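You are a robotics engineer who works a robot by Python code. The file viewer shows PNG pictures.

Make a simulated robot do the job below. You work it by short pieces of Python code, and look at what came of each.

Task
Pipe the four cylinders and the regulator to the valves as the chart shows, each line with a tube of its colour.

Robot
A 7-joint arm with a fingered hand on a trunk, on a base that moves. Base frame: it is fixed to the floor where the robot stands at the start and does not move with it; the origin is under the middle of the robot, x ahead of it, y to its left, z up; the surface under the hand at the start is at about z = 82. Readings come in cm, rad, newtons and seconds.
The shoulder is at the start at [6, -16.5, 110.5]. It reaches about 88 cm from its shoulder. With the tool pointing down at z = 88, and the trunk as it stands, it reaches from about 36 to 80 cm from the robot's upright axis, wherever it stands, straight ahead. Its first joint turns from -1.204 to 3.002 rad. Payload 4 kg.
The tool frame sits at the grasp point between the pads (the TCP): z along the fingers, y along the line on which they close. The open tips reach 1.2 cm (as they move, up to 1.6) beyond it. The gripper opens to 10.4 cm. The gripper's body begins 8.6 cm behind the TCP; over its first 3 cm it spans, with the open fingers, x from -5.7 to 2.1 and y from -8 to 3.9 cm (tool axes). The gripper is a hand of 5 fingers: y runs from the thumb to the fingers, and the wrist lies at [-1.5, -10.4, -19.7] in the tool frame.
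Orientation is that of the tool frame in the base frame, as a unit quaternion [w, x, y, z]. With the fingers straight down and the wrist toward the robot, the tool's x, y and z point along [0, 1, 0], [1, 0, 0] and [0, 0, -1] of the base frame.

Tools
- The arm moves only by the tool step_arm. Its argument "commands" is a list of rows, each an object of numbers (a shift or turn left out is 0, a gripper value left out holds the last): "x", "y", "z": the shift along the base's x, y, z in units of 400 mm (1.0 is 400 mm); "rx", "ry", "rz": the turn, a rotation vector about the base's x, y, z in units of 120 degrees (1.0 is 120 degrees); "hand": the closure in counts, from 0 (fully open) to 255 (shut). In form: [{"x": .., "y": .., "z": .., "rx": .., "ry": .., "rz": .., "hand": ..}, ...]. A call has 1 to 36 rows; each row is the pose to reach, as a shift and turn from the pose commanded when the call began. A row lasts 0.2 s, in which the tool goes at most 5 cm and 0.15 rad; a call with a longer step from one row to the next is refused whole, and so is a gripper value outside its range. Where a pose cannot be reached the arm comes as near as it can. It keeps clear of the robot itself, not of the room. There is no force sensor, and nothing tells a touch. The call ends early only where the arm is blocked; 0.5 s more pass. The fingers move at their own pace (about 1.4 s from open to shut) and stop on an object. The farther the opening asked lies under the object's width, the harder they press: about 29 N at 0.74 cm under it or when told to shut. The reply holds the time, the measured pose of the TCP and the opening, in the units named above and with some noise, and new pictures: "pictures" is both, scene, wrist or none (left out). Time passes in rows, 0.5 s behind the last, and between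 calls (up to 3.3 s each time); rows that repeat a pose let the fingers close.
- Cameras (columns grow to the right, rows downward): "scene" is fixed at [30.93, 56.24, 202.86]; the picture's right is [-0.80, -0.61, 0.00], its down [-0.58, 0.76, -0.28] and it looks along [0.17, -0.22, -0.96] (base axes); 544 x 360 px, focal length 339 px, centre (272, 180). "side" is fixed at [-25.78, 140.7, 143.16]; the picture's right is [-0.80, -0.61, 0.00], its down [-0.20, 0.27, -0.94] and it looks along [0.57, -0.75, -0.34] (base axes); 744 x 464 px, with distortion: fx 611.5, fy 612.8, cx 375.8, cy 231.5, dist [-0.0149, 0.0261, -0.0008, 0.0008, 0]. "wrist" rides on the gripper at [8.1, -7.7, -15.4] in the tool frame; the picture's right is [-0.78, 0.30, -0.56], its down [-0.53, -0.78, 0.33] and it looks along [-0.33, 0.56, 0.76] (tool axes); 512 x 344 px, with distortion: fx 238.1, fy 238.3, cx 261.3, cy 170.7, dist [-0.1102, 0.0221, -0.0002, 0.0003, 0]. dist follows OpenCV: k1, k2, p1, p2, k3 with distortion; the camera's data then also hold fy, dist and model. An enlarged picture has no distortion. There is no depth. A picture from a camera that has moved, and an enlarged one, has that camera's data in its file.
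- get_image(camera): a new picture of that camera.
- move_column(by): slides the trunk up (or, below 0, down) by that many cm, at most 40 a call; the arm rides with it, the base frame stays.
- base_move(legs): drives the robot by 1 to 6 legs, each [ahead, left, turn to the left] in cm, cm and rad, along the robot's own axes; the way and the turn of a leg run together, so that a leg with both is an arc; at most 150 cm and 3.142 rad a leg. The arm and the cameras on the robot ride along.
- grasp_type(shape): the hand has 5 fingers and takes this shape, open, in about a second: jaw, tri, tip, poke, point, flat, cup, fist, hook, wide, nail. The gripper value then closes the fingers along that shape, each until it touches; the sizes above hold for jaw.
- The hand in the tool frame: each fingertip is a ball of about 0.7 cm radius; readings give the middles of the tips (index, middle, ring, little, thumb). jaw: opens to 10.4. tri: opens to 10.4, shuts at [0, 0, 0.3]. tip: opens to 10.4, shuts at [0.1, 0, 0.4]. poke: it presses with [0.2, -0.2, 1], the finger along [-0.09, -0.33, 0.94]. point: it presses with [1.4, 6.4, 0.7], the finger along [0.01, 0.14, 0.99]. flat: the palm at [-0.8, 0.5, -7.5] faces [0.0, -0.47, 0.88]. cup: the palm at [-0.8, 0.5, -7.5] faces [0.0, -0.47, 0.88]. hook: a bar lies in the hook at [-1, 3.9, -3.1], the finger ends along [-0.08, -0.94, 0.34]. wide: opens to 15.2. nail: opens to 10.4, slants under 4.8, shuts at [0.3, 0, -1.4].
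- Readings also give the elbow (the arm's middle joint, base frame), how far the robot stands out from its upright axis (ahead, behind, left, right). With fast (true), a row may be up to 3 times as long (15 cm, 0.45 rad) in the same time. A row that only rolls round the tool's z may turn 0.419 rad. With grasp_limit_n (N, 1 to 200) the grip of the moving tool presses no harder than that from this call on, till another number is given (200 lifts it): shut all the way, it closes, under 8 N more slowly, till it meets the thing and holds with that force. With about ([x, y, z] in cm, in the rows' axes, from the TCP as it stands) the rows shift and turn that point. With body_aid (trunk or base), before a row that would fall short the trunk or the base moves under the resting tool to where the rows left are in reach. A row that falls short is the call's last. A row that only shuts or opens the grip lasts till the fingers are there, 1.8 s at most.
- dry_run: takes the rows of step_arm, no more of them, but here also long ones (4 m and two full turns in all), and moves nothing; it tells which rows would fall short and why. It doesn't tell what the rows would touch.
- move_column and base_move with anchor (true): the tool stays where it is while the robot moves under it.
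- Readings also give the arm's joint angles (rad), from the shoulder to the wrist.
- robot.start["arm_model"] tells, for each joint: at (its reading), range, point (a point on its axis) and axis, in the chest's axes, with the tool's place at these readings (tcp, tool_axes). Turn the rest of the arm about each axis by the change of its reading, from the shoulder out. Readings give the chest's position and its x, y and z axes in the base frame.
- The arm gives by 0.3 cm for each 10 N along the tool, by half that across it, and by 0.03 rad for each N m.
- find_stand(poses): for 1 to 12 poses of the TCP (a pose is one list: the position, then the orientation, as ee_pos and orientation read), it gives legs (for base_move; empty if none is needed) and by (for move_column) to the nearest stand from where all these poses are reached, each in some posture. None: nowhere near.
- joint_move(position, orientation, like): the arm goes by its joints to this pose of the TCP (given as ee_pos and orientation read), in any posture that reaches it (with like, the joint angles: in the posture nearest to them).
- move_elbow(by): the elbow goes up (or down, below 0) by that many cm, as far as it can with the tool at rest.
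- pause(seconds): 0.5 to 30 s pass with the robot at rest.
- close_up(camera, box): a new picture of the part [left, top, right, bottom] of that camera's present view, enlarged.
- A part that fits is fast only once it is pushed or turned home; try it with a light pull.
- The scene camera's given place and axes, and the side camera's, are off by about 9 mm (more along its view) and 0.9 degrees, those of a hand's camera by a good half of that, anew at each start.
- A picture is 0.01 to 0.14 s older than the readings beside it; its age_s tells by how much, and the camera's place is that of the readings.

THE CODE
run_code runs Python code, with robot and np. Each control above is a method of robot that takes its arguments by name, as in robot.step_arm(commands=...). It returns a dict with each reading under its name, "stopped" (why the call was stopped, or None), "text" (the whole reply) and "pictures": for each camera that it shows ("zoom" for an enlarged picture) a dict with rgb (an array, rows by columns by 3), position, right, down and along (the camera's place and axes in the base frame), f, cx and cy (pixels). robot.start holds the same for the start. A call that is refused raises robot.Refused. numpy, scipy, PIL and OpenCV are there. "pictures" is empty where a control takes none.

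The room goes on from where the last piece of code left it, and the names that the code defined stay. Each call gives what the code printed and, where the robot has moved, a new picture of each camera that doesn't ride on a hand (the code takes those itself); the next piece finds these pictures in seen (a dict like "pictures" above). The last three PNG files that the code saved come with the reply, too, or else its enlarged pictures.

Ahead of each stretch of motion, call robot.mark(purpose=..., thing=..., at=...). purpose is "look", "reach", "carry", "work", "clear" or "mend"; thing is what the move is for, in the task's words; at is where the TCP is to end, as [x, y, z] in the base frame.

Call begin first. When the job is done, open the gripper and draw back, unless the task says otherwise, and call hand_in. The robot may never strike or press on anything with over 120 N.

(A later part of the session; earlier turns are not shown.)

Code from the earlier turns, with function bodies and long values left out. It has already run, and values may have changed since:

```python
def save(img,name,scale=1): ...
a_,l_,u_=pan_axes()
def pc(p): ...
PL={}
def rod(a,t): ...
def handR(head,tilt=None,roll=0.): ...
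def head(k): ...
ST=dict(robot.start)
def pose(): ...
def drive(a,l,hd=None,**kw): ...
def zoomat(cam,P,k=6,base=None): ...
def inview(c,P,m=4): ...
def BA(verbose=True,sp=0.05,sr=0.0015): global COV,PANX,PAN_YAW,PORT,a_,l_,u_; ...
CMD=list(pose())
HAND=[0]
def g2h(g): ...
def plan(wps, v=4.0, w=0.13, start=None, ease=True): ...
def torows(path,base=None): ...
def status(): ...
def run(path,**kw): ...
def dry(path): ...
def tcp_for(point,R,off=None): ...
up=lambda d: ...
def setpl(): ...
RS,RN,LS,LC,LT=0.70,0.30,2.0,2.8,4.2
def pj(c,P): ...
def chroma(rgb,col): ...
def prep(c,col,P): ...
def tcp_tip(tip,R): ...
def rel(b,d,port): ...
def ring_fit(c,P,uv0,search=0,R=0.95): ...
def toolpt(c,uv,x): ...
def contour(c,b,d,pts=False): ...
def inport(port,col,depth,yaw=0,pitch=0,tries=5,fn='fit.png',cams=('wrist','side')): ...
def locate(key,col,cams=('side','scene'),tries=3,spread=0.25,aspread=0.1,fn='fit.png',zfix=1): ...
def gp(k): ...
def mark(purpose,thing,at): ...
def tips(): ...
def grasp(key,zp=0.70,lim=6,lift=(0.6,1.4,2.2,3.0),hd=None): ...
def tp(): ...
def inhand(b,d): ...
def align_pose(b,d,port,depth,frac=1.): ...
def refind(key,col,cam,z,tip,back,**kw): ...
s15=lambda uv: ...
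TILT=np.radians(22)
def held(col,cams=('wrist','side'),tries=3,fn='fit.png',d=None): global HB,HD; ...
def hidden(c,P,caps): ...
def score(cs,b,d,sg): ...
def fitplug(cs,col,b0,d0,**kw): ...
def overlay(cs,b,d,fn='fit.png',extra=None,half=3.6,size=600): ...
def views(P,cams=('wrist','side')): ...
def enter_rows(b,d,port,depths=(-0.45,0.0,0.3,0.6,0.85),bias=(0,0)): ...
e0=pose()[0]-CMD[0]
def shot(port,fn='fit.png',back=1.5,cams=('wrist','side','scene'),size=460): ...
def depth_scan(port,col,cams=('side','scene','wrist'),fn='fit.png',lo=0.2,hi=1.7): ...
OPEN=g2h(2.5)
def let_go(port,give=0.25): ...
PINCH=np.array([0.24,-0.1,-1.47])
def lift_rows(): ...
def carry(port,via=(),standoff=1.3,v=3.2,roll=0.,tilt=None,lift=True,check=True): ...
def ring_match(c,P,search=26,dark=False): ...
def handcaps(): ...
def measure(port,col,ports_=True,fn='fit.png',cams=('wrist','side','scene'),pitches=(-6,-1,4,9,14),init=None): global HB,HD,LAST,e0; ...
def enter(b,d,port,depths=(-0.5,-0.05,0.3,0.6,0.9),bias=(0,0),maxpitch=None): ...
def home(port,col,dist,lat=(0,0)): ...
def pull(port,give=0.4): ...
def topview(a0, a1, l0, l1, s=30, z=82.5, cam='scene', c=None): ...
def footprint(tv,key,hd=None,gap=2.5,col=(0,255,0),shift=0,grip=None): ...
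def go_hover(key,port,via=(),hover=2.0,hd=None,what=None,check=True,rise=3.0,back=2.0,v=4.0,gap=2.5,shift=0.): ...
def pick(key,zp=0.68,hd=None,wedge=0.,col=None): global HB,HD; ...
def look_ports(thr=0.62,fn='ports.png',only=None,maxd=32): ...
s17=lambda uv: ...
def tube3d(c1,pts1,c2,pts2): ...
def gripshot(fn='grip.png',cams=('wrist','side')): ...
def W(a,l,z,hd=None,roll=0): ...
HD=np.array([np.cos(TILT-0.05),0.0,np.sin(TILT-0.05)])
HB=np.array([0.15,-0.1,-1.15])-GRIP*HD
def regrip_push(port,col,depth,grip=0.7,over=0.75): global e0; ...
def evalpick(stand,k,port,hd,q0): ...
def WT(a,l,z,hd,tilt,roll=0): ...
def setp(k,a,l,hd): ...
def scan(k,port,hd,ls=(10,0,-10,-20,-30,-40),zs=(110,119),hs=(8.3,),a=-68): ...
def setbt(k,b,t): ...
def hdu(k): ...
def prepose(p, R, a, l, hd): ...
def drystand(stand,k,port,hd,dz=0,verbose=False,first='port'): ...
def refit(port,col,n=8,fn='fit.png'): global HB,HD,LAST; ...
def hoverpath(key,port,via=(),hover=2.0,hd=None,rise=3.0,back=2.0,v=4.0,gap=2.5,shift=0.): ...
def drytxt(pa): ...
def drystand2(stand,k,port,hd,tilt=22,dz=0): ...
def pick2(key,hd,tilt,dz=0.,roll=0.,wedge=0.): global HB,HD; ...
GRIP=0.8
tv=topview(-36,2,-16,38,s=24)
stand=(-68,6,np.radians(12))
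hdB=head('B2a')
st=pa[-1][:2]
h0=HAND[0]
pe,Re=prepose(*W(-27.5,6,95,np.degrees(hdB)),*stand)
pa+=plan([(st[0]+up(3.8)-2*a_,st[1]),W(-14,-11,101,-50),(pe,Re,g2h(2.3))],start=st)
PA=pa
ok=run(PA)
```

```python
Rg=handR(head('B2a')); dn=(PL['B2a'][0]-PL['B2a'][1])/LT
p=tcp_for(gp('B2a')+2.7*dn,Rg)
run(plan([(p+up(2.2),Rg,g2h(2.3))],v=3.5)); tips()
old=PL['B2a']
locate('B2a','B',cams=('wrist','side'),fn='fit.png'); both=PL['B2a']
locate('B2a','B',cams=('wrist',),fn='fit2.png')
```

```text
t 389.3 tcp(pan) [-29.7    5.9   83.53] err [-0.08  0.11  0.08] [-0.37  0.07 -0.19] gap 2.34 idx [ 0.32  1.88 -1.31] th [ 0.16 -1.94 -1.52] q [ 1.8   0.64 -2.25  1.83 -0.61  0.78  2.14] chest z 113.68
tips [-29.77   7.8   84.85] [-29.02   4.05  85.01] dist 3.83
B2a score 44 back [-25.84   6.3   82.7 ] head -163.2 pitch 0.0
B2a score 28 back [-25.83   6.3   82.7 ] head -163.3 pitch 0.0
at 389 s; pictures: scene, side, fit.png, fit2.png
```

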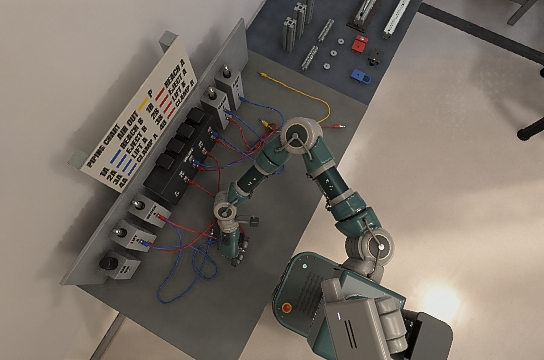

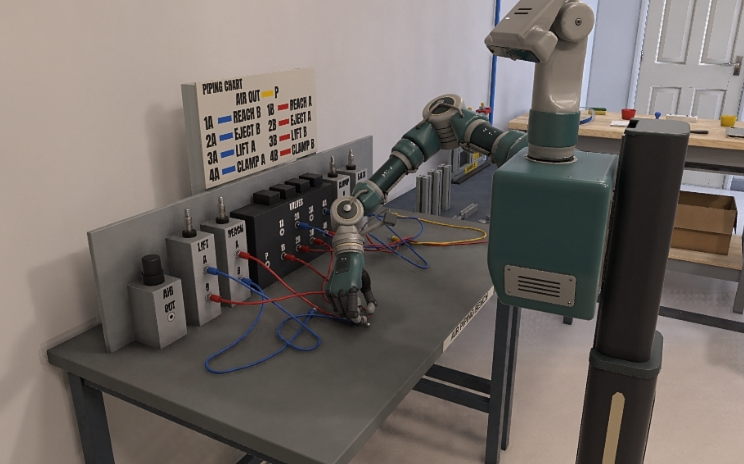

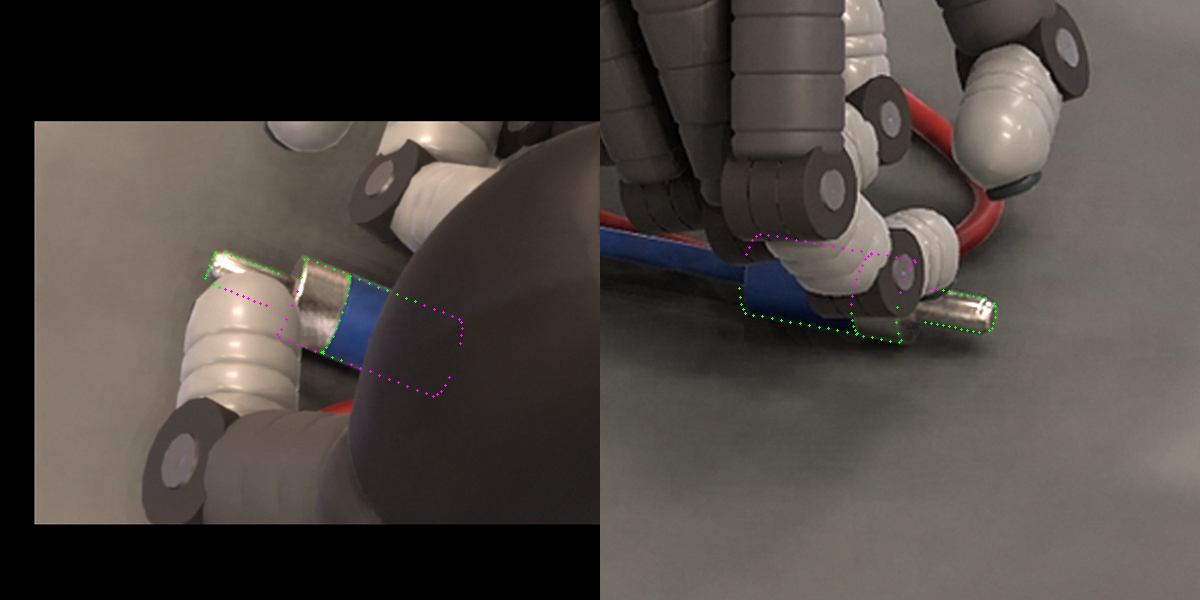

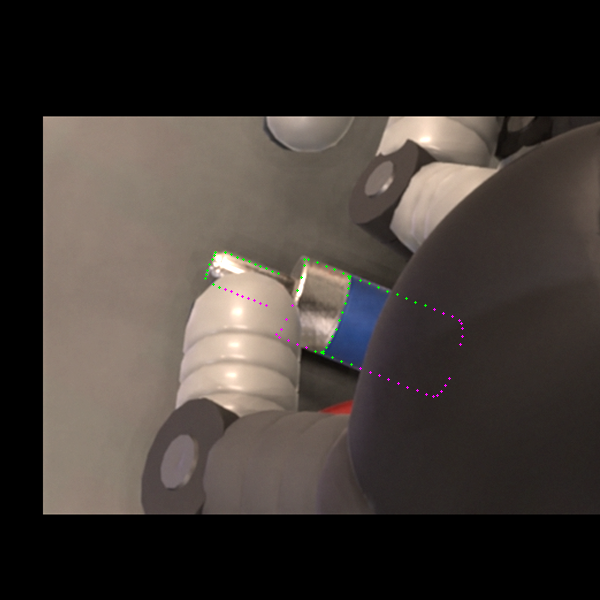

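```python
ft=np.array(ST['fingertips']); print(ft,PINCH,TILT)
t,b0=PL['B2a']; dn=(t-b0)/LT; hdB=head('B2a')
for tilt in (22,14):
  for off in (2.7,1.8,0.9,0):
    Rg=handR(hdB,np.radians(tilt)); p=tcp_for(gp('B2a')+off*dn,Rg)+0.2*Rg[:,1]
    P=p+ft@Rg.T; s=(P-b0)@dn; r=P-b0-s[:,None]*dn
    print(tilt,off,'s',s.round(2),'y',(r@Rg[:,1]).round(2),'z',r[:,2].round(2),'r',np.linalg.norm(r,axis=1).round(2))
```

```text
[[ 0.32  1.88 -1.31]
 [-0.79 -0.45 -4.69]
 [-2.53 -0.71 -5.53]
 [-3.65 -0.78 -6.23]
 [ 0.16 -1.94 -1.52]] [ 0.24 -0.1  -1.47] 0.3839724354387525
22 2.7 s [ 3.63  1.34 -0.59 -1.89  3.41] y [ 2.18 -0.15 -0.41 -0.48 -1.64] z [-0.12  2.6   2.73  2.96  0.02] r [2.18 2.6  2.76 2.99 1.64]
22 1.8 s [ 2.73  0.44 -1.49 -2.79  2.51] y [ 2.18 -0.15 -0.41 -0.48 -1.64] z [-0.12  2.6   2.73  2.96  0.02] r [2.18 2.6  2.76 2.99 1.64]
22 0.9 s [ 1.83 -0.46 -2.39 -3.69  1.61] y [ 2.18 -0.15 -0.41 -0.48 -1.64] z [-0.12  2.6   2.73  2.96  0.02] r [2.18 2.6  2.76 2.99 1.64]
22 0 s [ 0.93 -1.36 -3.29 -4.59  0.71] y [ 2.18 -0.15 -0.41 -0.48 -1.64] z [-0.12  2.6   2.73  2.96  0.02] r [2.18 2.6  2.76 2.99 1.64]
14 2.7 s [ 3.62  1.72 -0.17 -1.43  3.41] y [ 2.18 -0.15 -0.41 -0.48 -1.64] z [-0.14  2.88  3.27  3.68  0.03] r [2.18 2.88 3.29 3.71 1.64]
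14 1.8 s [ 2.72  0.82 -1.07 -2.33  2.51] y [ 2.18 -0.15 -0.41 -0.48 -1.64] z [-0.14  2.88  3.27  3.68  0.03] r [2.18 2.88 3.29 3.71 1.64]
14 0.9 s [ 1.82 -0.08 -1.97 -3.23  1.61] y [ 2.18 -0.15 -0.41 -0.48 -1.64] z [-0.14  2.88  3.27  3.68  0.03] r [2.18 2.88 3.29 3.71 1.64]
14 0 s [ 0.92 -0.98 -2.87 -4.13  0.71] y [ 2.18 -0.15 -0.41 -0.48 -1.64] z [-0.14  2.88  3.27  3.68  0.03] r [2.18 2.88 3.29 3.71 1.64]
at 389 s; pictures: none, as the robot has not moved
```

```python
def slidepick(key,offs=(2.7,0.7),sh=0.2,t1=12,zp=0.0,hd=None):
    global HB,HD
    t,b0=PL[key]; dn=(t-b0)/LT; hd=head(key) if hd is None else hd; CMD[:]=pose()
    R1=handR(hd,np.radians(t1)); Rg=handR(hd); y=Rg[:,1]; g=gp(key)+up(zp)
    pa=plan([(tcp_for(g+offs[0]*dn+up(0.15),R1)+sh*y,R1),(tcp_for(g+(offs[0]-0.7)*dn+up(0.02),R1)+sh*y,R1),(tcp_for(g+offs[1]*dn,R1)+sh*y,R1),(tcp_for(g,Rg)+0.5*sh*y,Rg)],v=1.1)
    return pa,(tcp_for(g-up(0.02),Rg),Rg)
pa,(pg,Rg)=slidepick('B2a'); run(pa); tips(); gripshot()
```

```text
t 391.1 tcp(pan) [-26.97   6.28  81.34] err [ 0.02 -0.05  0.09] [ 0.09 -0.32 -0.14] gap 2.34 idx [ 0.32  1.93 -1.41] th [ 0.43 -2.03 -1.56] q [ 1.71  0.59 -2.22  1.7  -0.59  0.83  2.07] chest z 113.67
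tips [-27.03   8.23  82.77] [-26.51   4.3   82.95] dist 3.96
at 391 s; pictures: scene, side, grip.png
```

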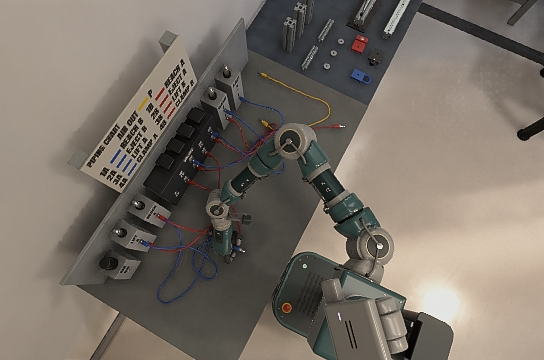

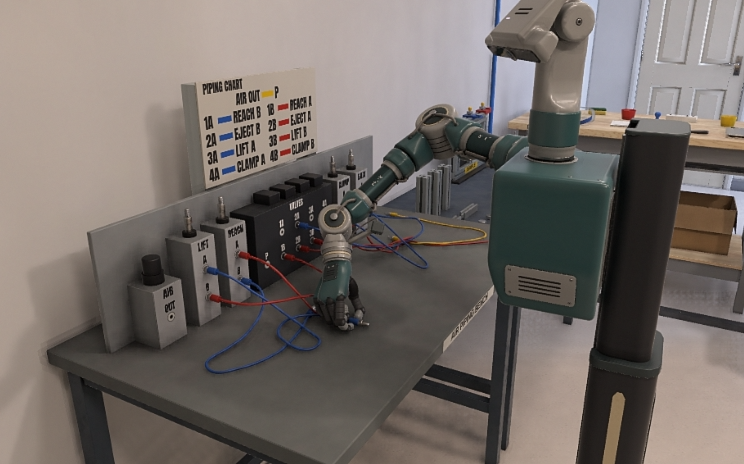

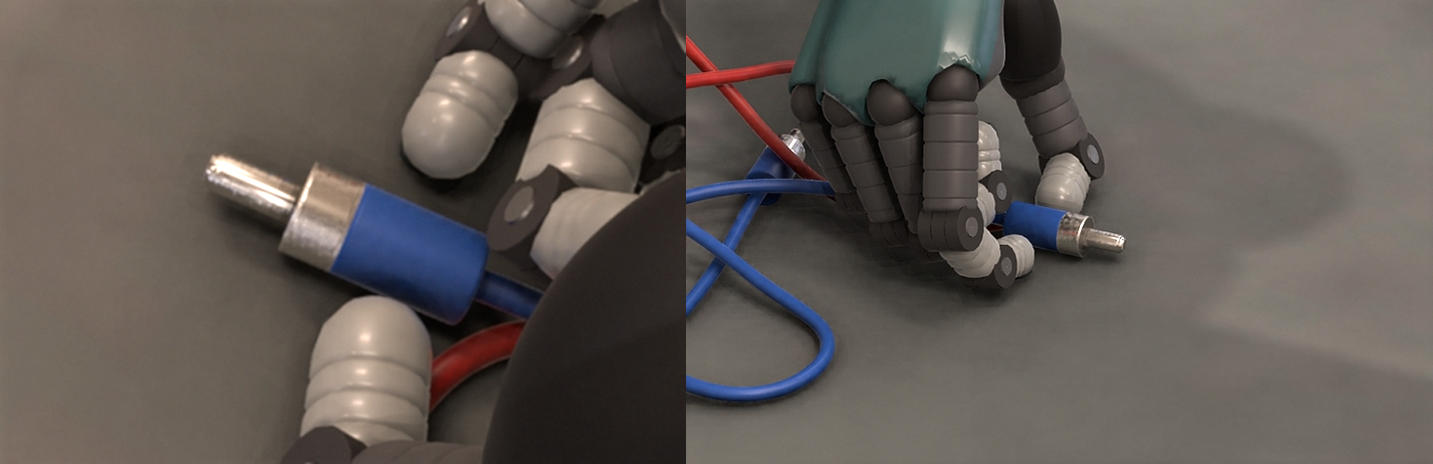

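```python
run([(pg,Rg,255)]*4,grasp_limit_n=5); P=tips()
HD=np.array([np.cos(TILT-0.06),0,np.sin(TILT-0.06)]); HB=np.array([0.2,-0.08,-1.28])-GRIP*HD; gripshot()
```

```text
t 392.5 tcp(pan) [-26.93   6.2   81.31] err [ 0.04 -0.03  0.08] [ 0.34 -0.17  0.03] gap 0.81 idx [ 0.39  0.94 -1.32] th [ 0.43 -1.52 -1.56] q [ 1.71  0.6  -2.22  1.7  -0.59  0.83  2.06] chest z 113.67
tips [-26.95   7.14  82.69] [-26.53   4.71  82.91] dist 2.47
at 392 s; pictures: scene, side, grip.png
```

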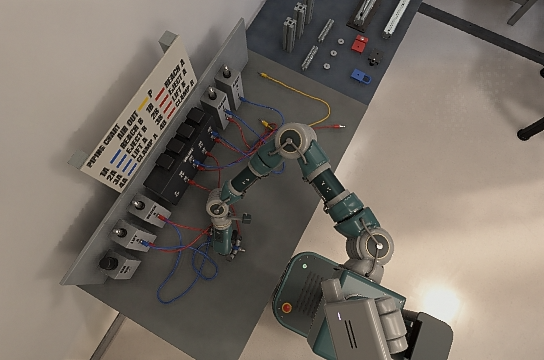

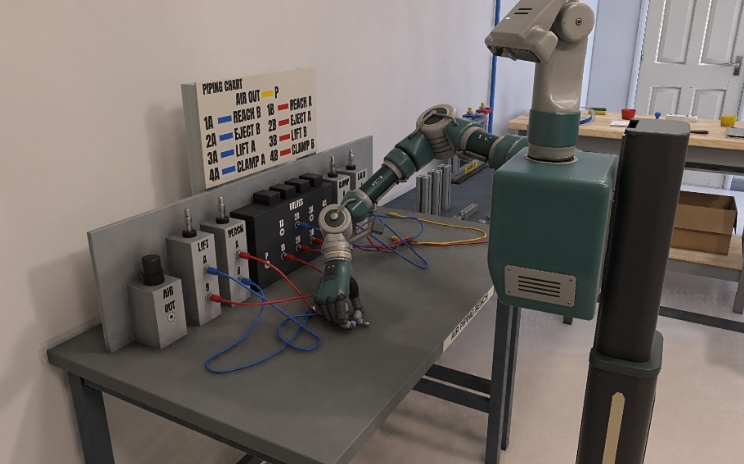

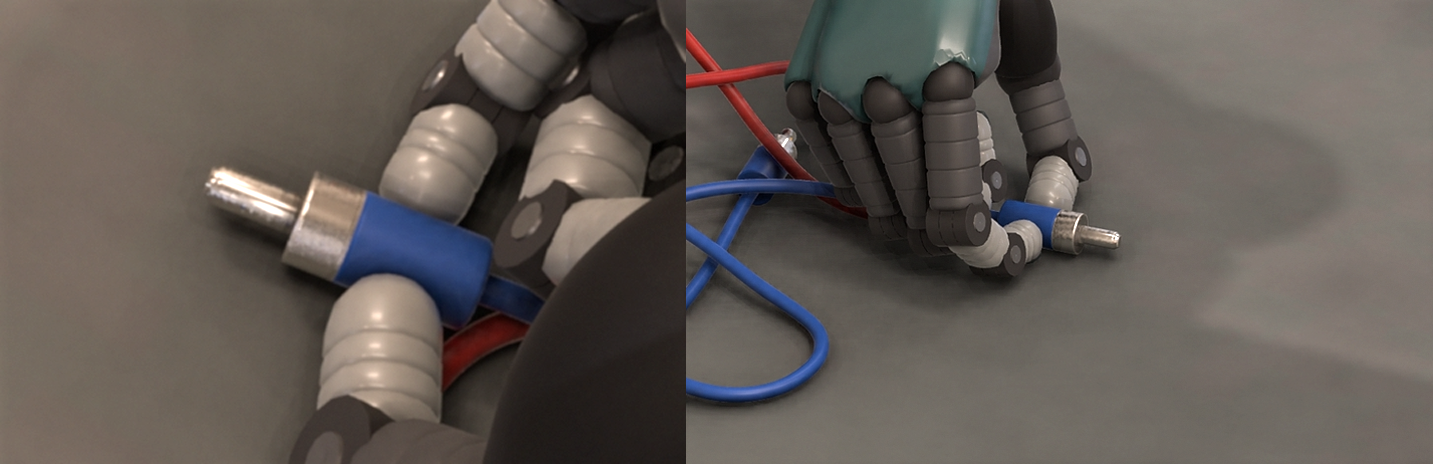

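```python
HB=np.array([0.3,-0.15,-1.3])-1.0*HD
ok=carry('3A',via=[W(-28.5,4,90,-150),W(-28,-5,97,-95),W(-18,-15,99,-30)])
if ok: b,d=measure('3A','B',pitches=(-1,4,9,14,20))
```

```text
t 398.4 tcp(pan) [ -4.33 -18.16  91.77] err [-0.05 -0.01 -0.21] [ 0.14  0.29 -0.04] gap 0.54 idx [ 0.36  0.98 -1.28] th [ 0.29 -1.44 -1.51] q [ 1.9   0.72 -2.16  1.65 -2.    1.55 -0.43] chest z 113.53
tips [ -4.47 -19.14  93.09] [ -4.62 -16.72  93.28] dist 2.43
ports: 3A(0.06,0.06;0.82)
BA cost 36.3 n 124 panel [72.84 52.9 ] 8.24 87.49 +- [0.04 0.04 0.   0.08]
  cands [(65, array([-1.47, -0.27, -0.07])), (65, array([-1.47, -0.27, -0.07])), (64, array([-1.47, -0.27, -0.08])), (64, array([-1.46, -0.21,  0.07]))]
score 63 tip a,l,u [-1.47 -0.27 -0.07]  yaw -5.4 pitch 7.3 in hand [-0.08 -0.23 -1.32] [0.96 0.09 0.25]
at 399 s; pictures: scene, side, ports.png, fit.png
```

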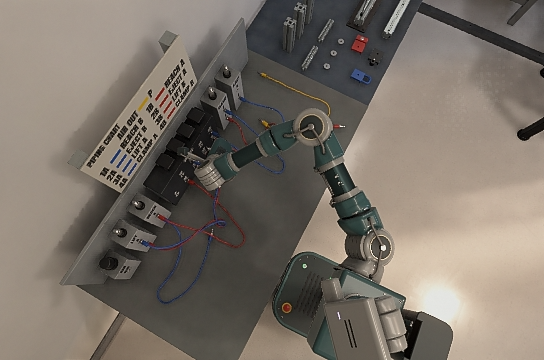

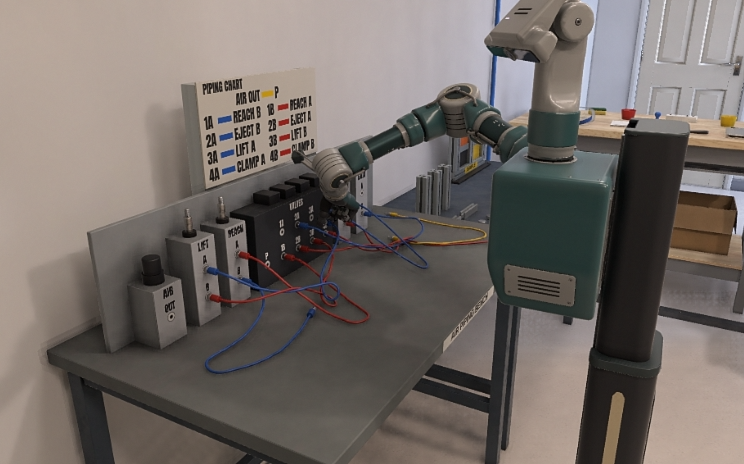

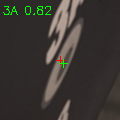

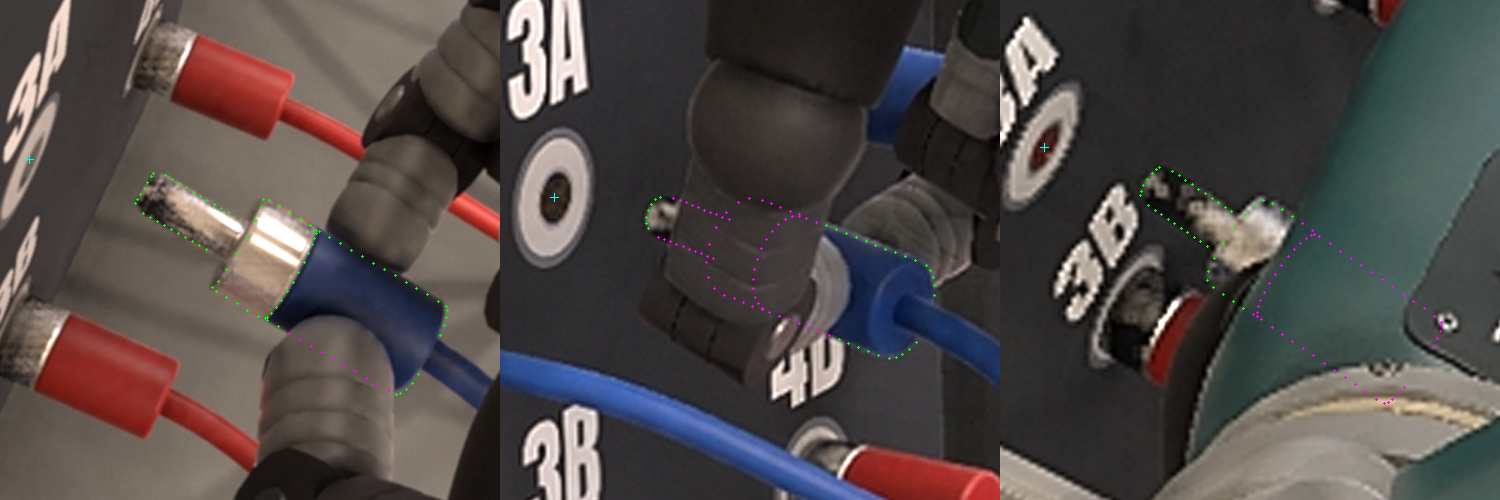

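```python
enter(b,d,'3A',maxpitch=4); depth_scan('3A','B',lo=-0.3)
```

```text
t 400.9 tcp(pan) [ -2.09 -18.26  92.49] err [-0.06 -0.13  0.04] [-0.2  -0.12 -0.  ] gap 0.63 idx [ 0.36  0.98 -1.28] th [ 0.29 -1.28 -1.56] q [ 1.89  0.69 -2.14  1.54 -1.97  1.5  -0.62] chest z 113.63
tips [ -2.05 -19.25  93.82] [ -2.42 -17.01  94.07] dist 2.28
give [-0.03 -0.11  0.25]
depth 3A side 0.66 (10) scene -0.27 (5) wrist 0.75 (16)
at 401 s; pictures: scene, side, fit.png
```

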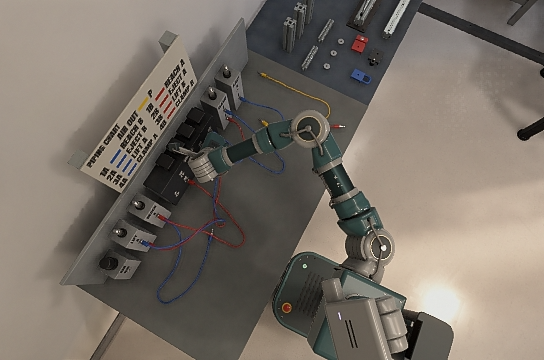

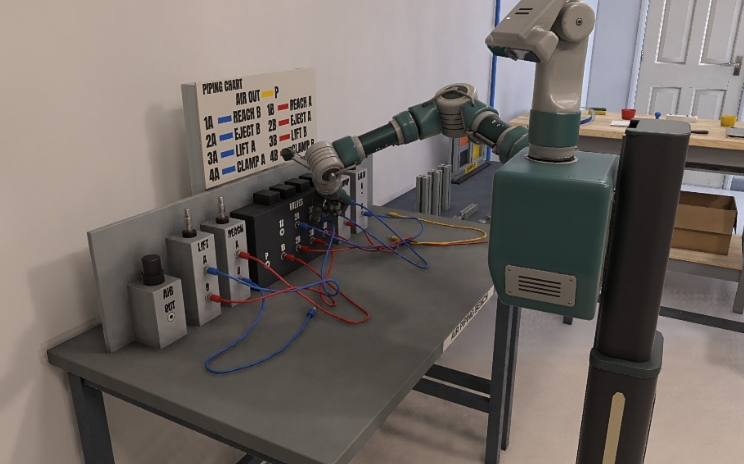

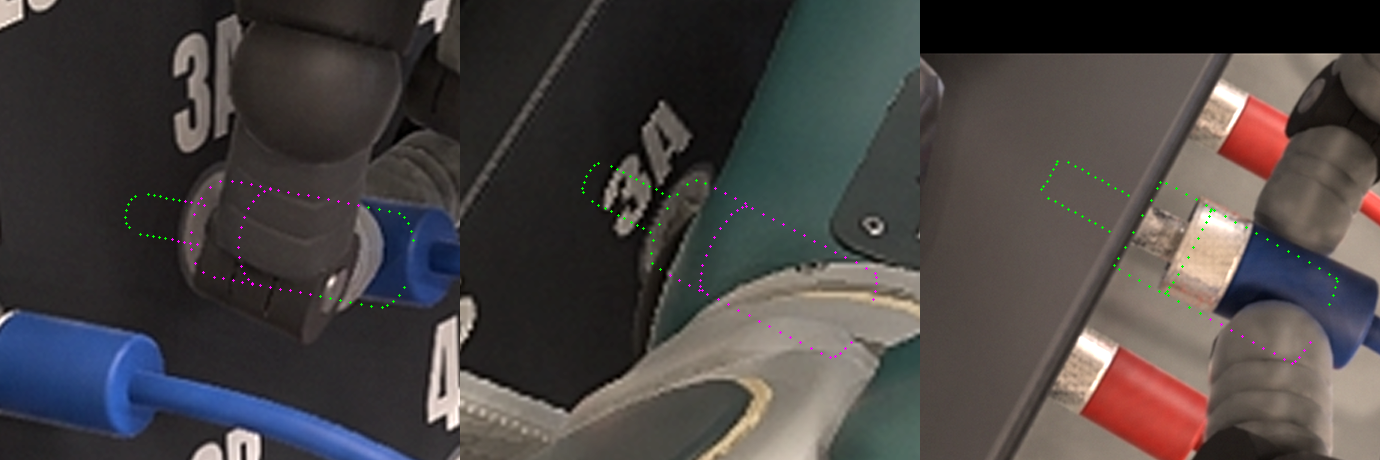

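```python
home('3A','B',1.3,(0.05,-0.12))
```

```text
t 402.0 tcp(pan) [ -1.67 -18.31  92.4 ] err [-0.91 -0.36  0.07] [-0.14  0.47 -0.1 ] gap 0.56 idx [ 0.31  0.94 -1.29] th [-0.03 -1.2  -1.61] q [ 1.87  0.67 -2.14  1.49 -1.96  1.49 -0.65] chest z 113.62
tips [ -1.67 -19.27  93.72] [ -2.29 -17.17  93.93] dist 2.19
give [-0.9  -0.22  0.28]
depth 3A side 0.71 (12) scene 0.20 (1) wrist 0.71 (13)
at 402 s; pictures: scene, side, fit.png
```

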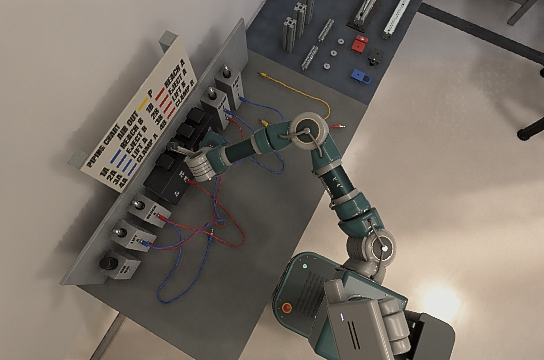

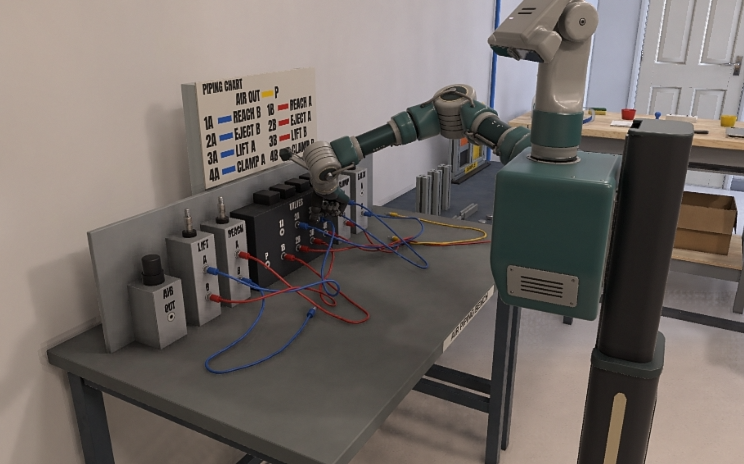

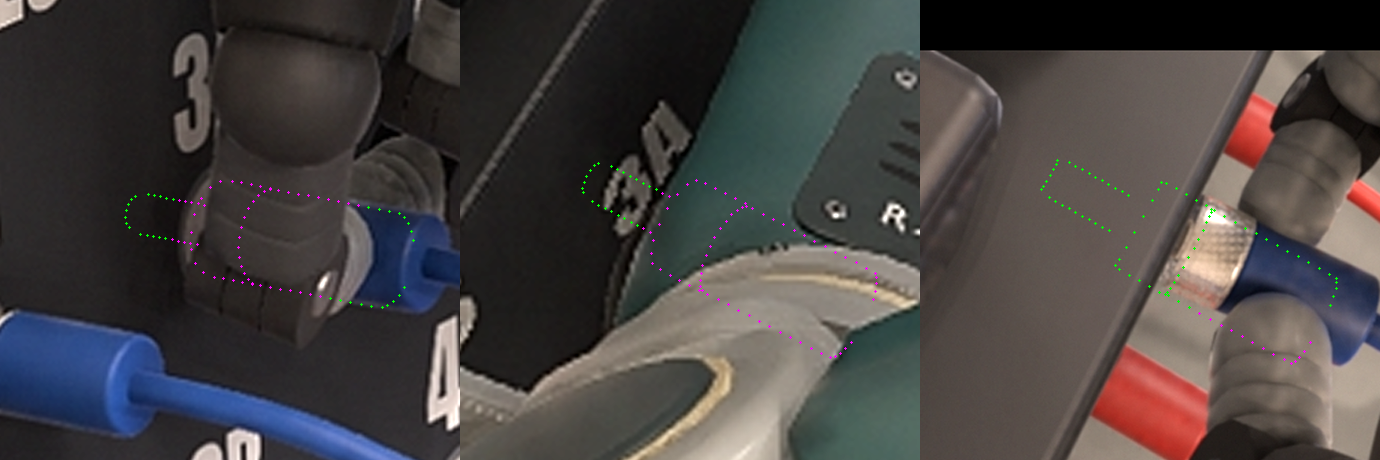

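```python
P=PORT['3A']; cs=views(P-1.5*a_,('wrist','side','scene'))
res=[]
for pit in (-0.1,0,0.1):
    d0=a_*np.cos(pit)+u_*np.sin(pit); b0=P+(0.71-LT)*d0
    def prior(b,d):
        t=b+d*((P-b)@a_)/(d@a_); return (np.linalg.norm(t-P)/0.15)**2
    b1,d1,s1,c1=fitplug(cs,'B',b0,d0,tries=3,spread=0.08,aspread=0.04,prior=prior); res.append((s1,b1,d1,c1)); print(round(s1),rel(b1,d1,'3A'))
s1,b1,d1,c1=max(res,key=lambda x:x[0]); overlay(c1,b1,d1,'fit.png',extra=[P],size=500,half=3.3)
gripshot(cams=('side','scene'))
```

```text
31 tip a,l,u [0.78 0.09 0.33]  yaw 5.4 pitch 5.9
32 tip a,l,u [0.78 0.09 0.33]  yaw 5.4 pitch 5.9
31 tip a,l,u [ 0.81 -0.03  0.19]  yaw 2.9 pitch 3.3
at 402 s; pictures: fit.png, grip.png
```

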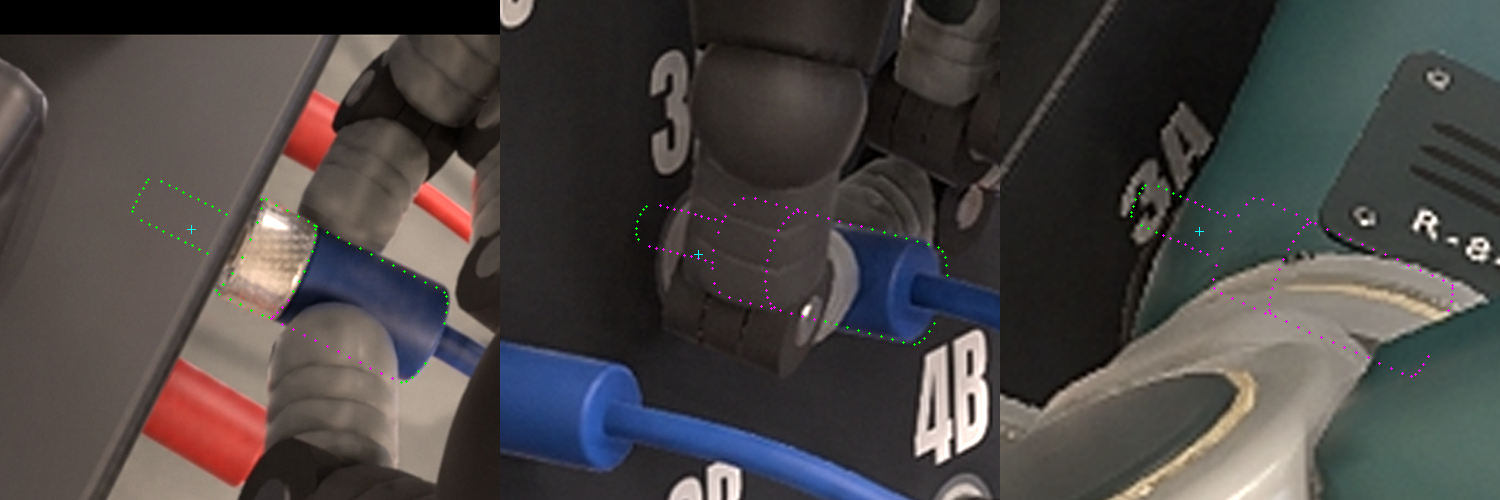

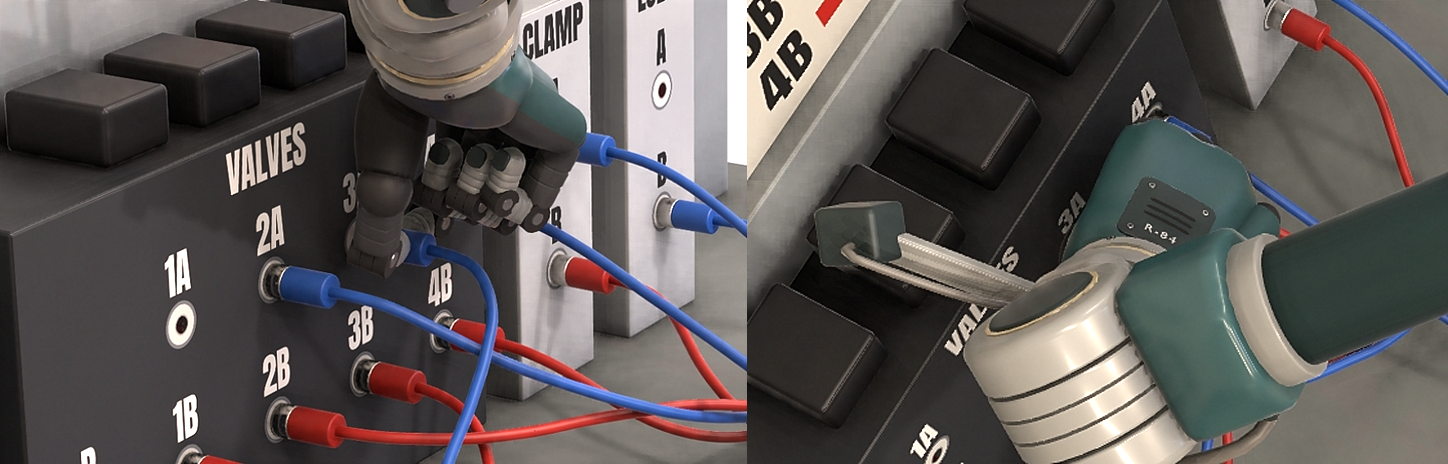

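```python
def fitin(port,col,dep):
    P=PORT[port]; cs=views(P-1.5*a_,('wrist','side','scene')); res=[]
    for pit in (-0.08,0,0.08):
        d0=a_*np.cos(pit)+u_*np.sin(pit); b0=P+(dep-LT)*d0
        def prior(b,d):
            t=b+d*((P-b)@a_)/(d@a_); return (np.linalg.norm(t-P)/0.07)**2
        b1,d1,s1,c1=fitplug(cs,col,b0,d0,tries=3,spread=0.08,aspread=0.04,prior=prior); res.append((s1,b1,d1,c1)); print(round(s1),rel(b1,d1,port),'back',((b1-P)@np.array([a_,l_,u_]).T).round(2))
    s1,b1,d1,c1=max(res,key=lambda x:x[0]); overlay(c1,b1,d1,'fit.png',extra=[P],size=500,half=3.3); return b1,d1
p0,R0=CMD; mark('mend','plug canted in 3A',pose()[0])
run([(p0-0.6*a_,R0,255),(p0-1.05*a_+0.12*l_,R0,255)],grasp_limit_n=15); tips(); print('give',(pose()[0]-CMD[0]-e0)@np.array([a_,l_,u_]).T)
fitin('3A','B',0.72)
```

```text
t 402.8 tcp(pan) [ -1.75 -18.17  92.24] err [ 0.05 -0.2  -0.09] [-0.12  0.23  0.02] gap 0.55 idx [ 0.41  0.91 -1.3 ] th [ 0.14 -1.25 -1.61] q [ 1.88  0.68 -2.14  1.52 -1.97  1.5  -0.63] chest z 113.56
tips [ -1.67 -19.08  93.6 ] [ -2.22 -16.97  93.82] dist 2.20
give [ 0.07 -0.19  0.12]
33 tip a,l,u [0.89 0.05 0.09]  yaw 3.1 pitch 2.7 back [-3.3  -0.18 -0.11]
35 tip a,l,u [0.9  0.05 0.11]  yaw 3.2 pitch 3.1 back [-3.29 -0.18 -0.12]
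35 tip a,l,u [0.9  0.05 0.12]  yaw 3.0 pitch 3.3 back [-3.28 -0.17 -0.12]
at 403 s; pictures: scene, side, fit.png
```

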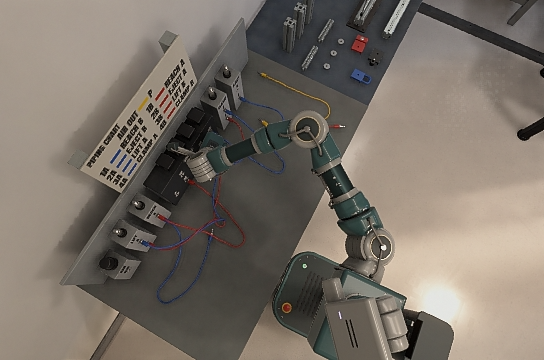

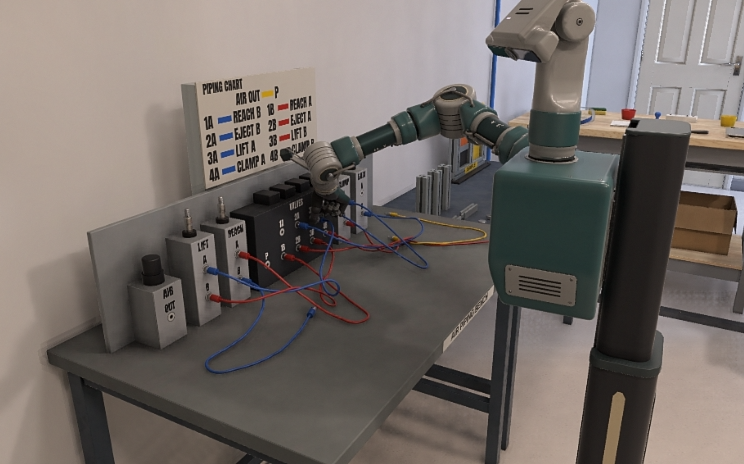

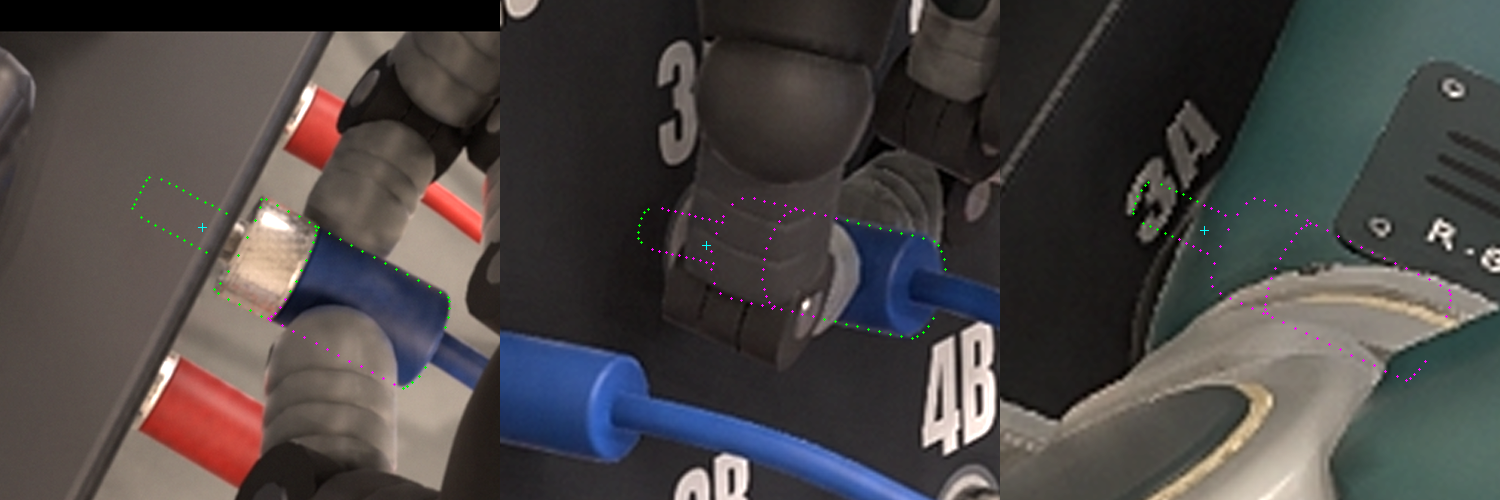

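```python
p0,R0=CMD; pt,Rt=pose(); m=Rt@np.array([0.27,-0.15,-1.4]); rows=[]
for f,s in [(0.6,0.0),(1,0.25),(1,0.6),(1,0.95),(1,1.2)]:
    dR=rod(u_,np.radians(-8)*f)@rod(l_,np.radians(2)*f); rows.append((p0+m-dR@m+s*a_+0.05*l_*f,dR@R0,255))
mark('work','push the plug home in 3A',pt+0.5*a_)
run(rows,grasp_limit_n=26); tips(); print('give',(pose()[0]-CMD[0]-e0)@np.array([a_,l_,u_]).T); depth_scan('3A','B')
```

```text
t 404.1 tcp(pan) [ -1.08 -18.1   92.36] err [-0.42 -0.23  0.04] [-0.21  0.57 -0.12] gap 0.5 idx [ 0.27  0.94 -1.38] th [-0.14 -1.2  -1.61] q [ 1.84  0.6  -2.11  1.37 -1.87  1.57 -0.61] chest z 113.62
tips [ -1.23 -19.05  93.76] [ -1.59 -16.89  93.88] dist 2.19
give [-0.4  -0.16  0.25]
depth 3A side 1.37 (17) scene 1.67 (0) wrist 1.34 (6)
at 404 s; pictures: scene, side, fit.png
```

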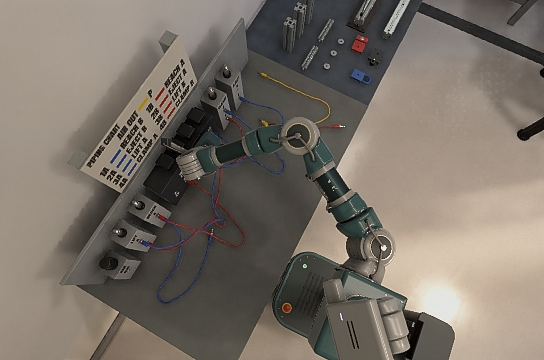

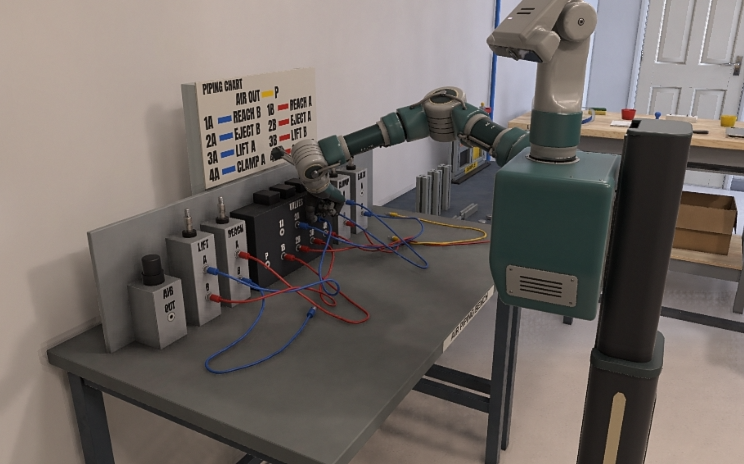

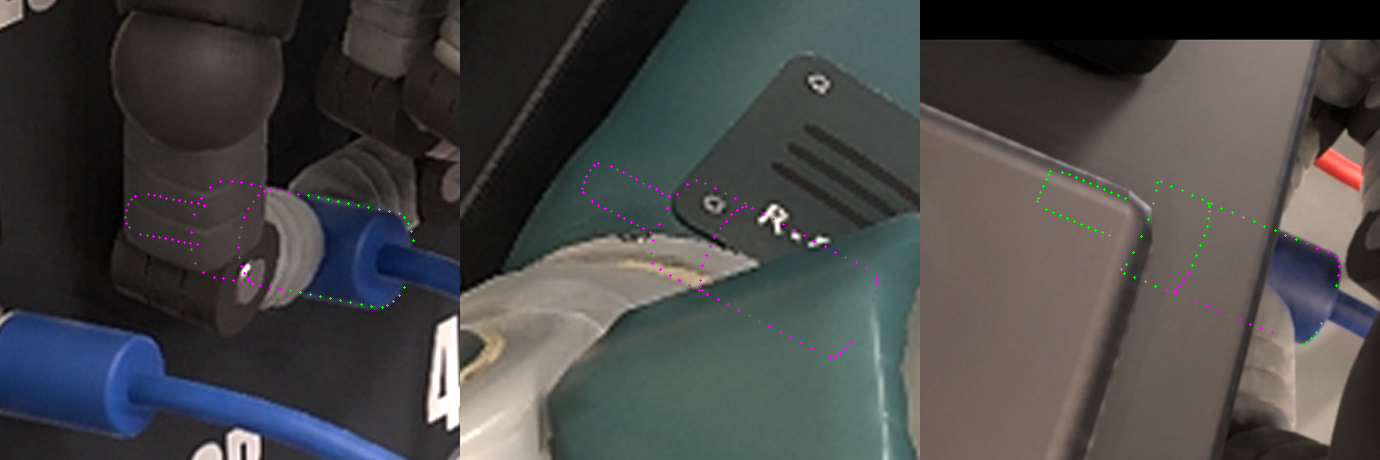

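```python
pull('3A',0.5); depth_scan('3A','B',cams=('side','wrist'))
locate('B4b','B',fn='fit2.png')
tv=topview(-32,2,-12,36,s=26); footprint(tv,'B4b',gap=2.3); save(tv[0],'top.png',1.0)
```

```text
t 404.9 tcp(pan) [ -1.29 -18.13  92.32] err [ 0.27 -0.16 -0.  ] [-0.22  0.1   0.11] gap 0.53 idx [ 0.45  0.93 -1.26] th [ 0.05 -1.24 -1.52] q [ 1.85  0.62 -2.11  1.4  -1.88  1.58 -0.6 ] chest z 113.64
give [ 0.29 -0.19  0.21]
depth 3A side 1.49 (16) wrist 0.65 (7)
B4b score 76 back [-17.26   8.25  82.7 ] head -63.2 pitch 0.0
at 405 s; pictures: scene, side, fit.png, fit2.png, top.png
```

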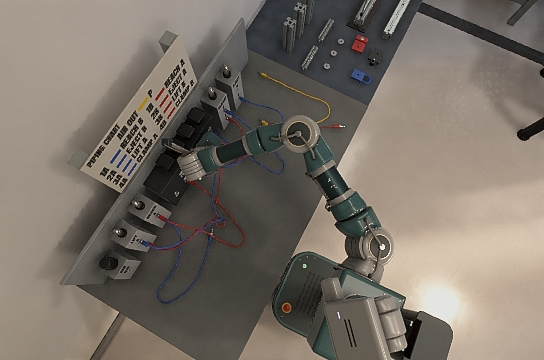

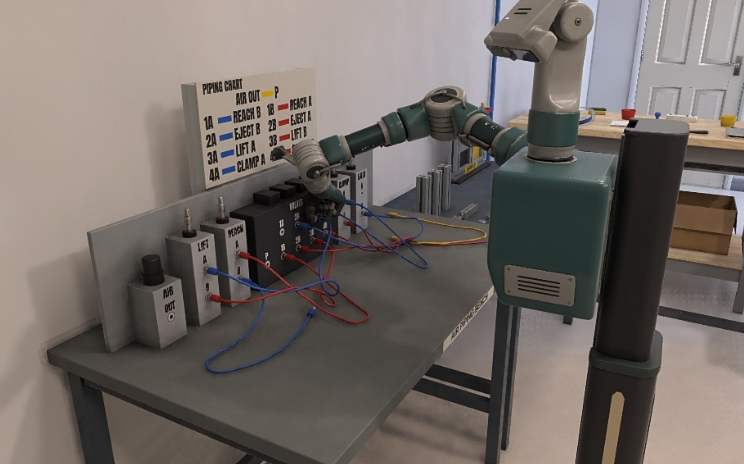

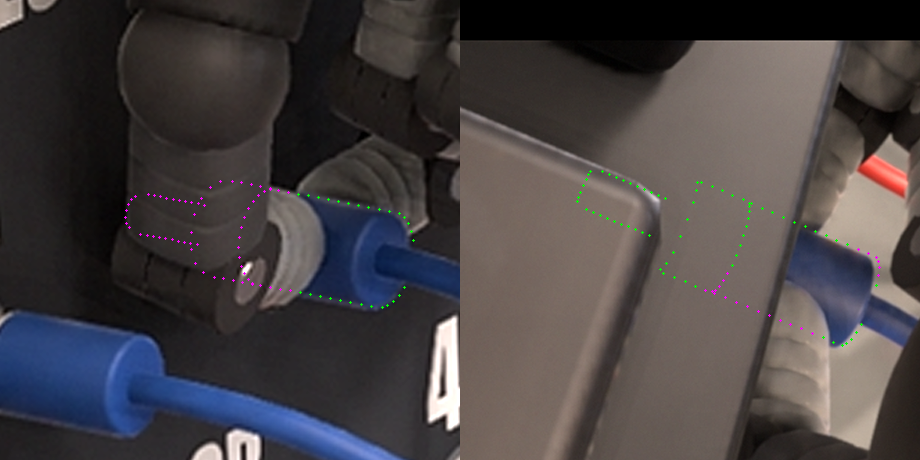

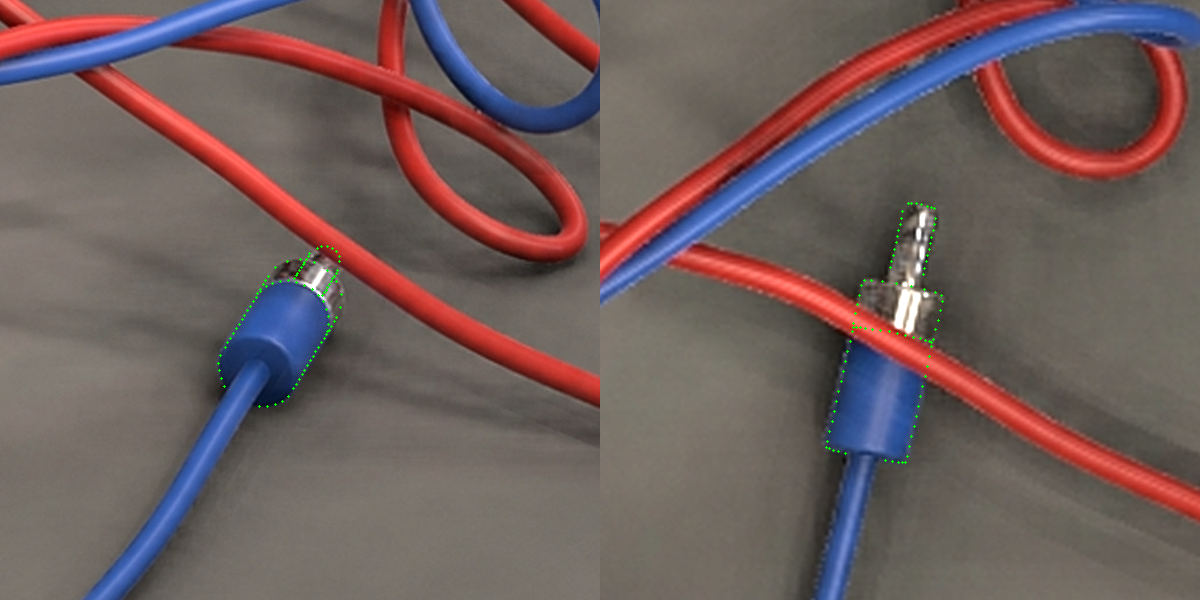

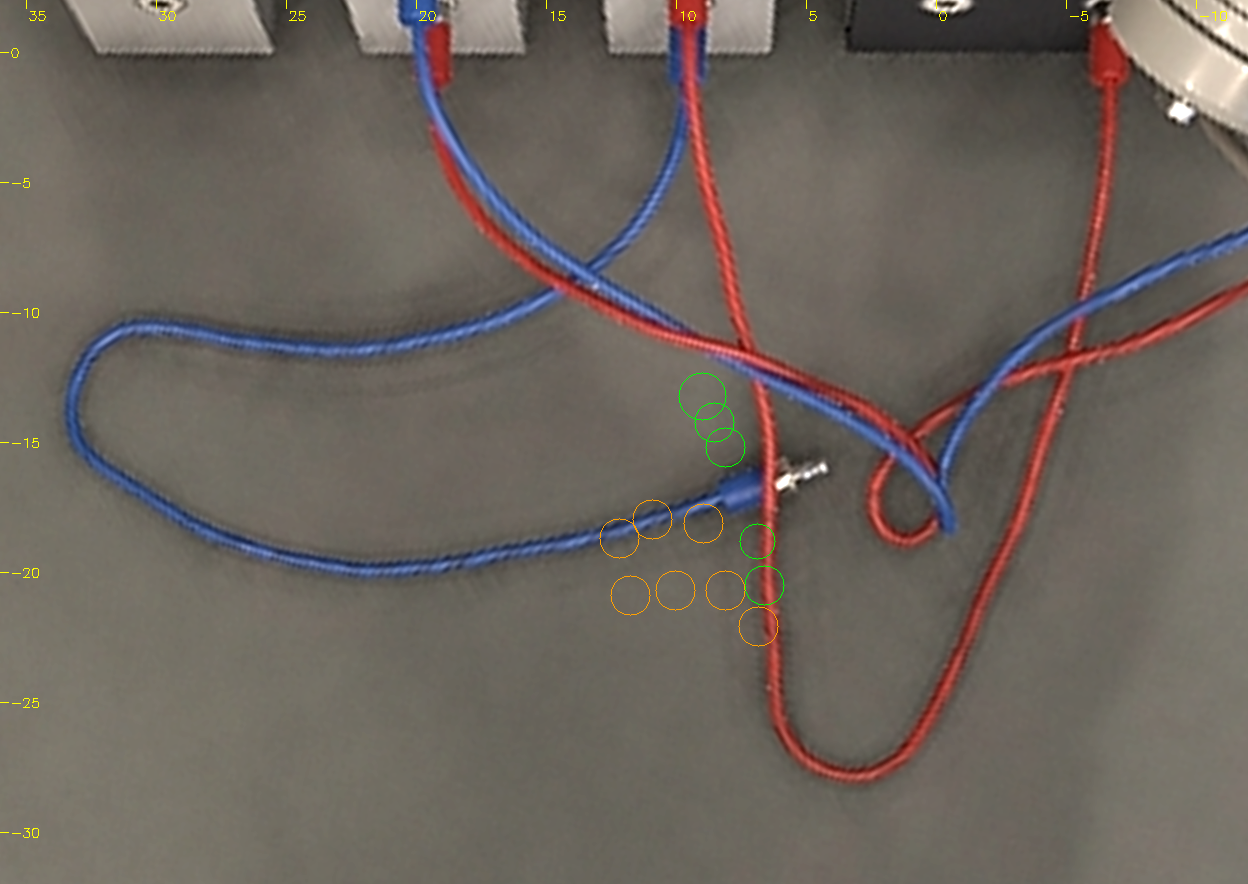

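```python
key='B4b'; t,b0=PL[key]; dn=(t-b0)/LT; Rg=handR(head(key)); p=tcp_for(gp(key)-2.7*dn,Rg)
pa=let_go('3A',give=-0.1); st=pa[-1][:2]; h0=HAND[0]; HAND[0]=OPEN
pa+=plan([(st[0]+up(3.5)-2*a_,st[1]),W(-13,-4,99,-28),(p+up(8)-0.8*a_,Rg,g2h(2.3)),(p+up(2.2),Rg,g2h(2.3))],start=st); HAND[0]=h0
print(drytxt(pa))
if drytxt(pa)=='ok':
    mark('reach','blue tube for 1A',tcp_for(gp(key),Rg)); run(pa); tips()
    depth_scan('3A','B',cams=('side','scene')); locate(key,'B',cams=('wrist','side','scene'),fn='fit2.png'); gripshot()
```

```text
ok
t 408.6 tcp(pan) [-17.96   9.94  83.64] err [-0.14  0.21  0.19] [-0.08  0.14  0.15] gap 2.4 idx [ 0.22  1.84 -1.39] th [ 0.17 -2.04 -1.46] q [ 1.52 -0.05 -1.93  0.99 -1.2   1.96  0.89] chest z 113.51
tips [-19.8    9.65  85.02] [-16.15  10.96  85.05] dist 3.88
depth 3A side 0.23 (8) scene 1.34 (40)
B4b score 58 back [-17.21   8.32  82.7 ] head -63.4 pitch 0.0
at 409 s; pictures: scene, side, fit.png, fit2.png, grip.png
```

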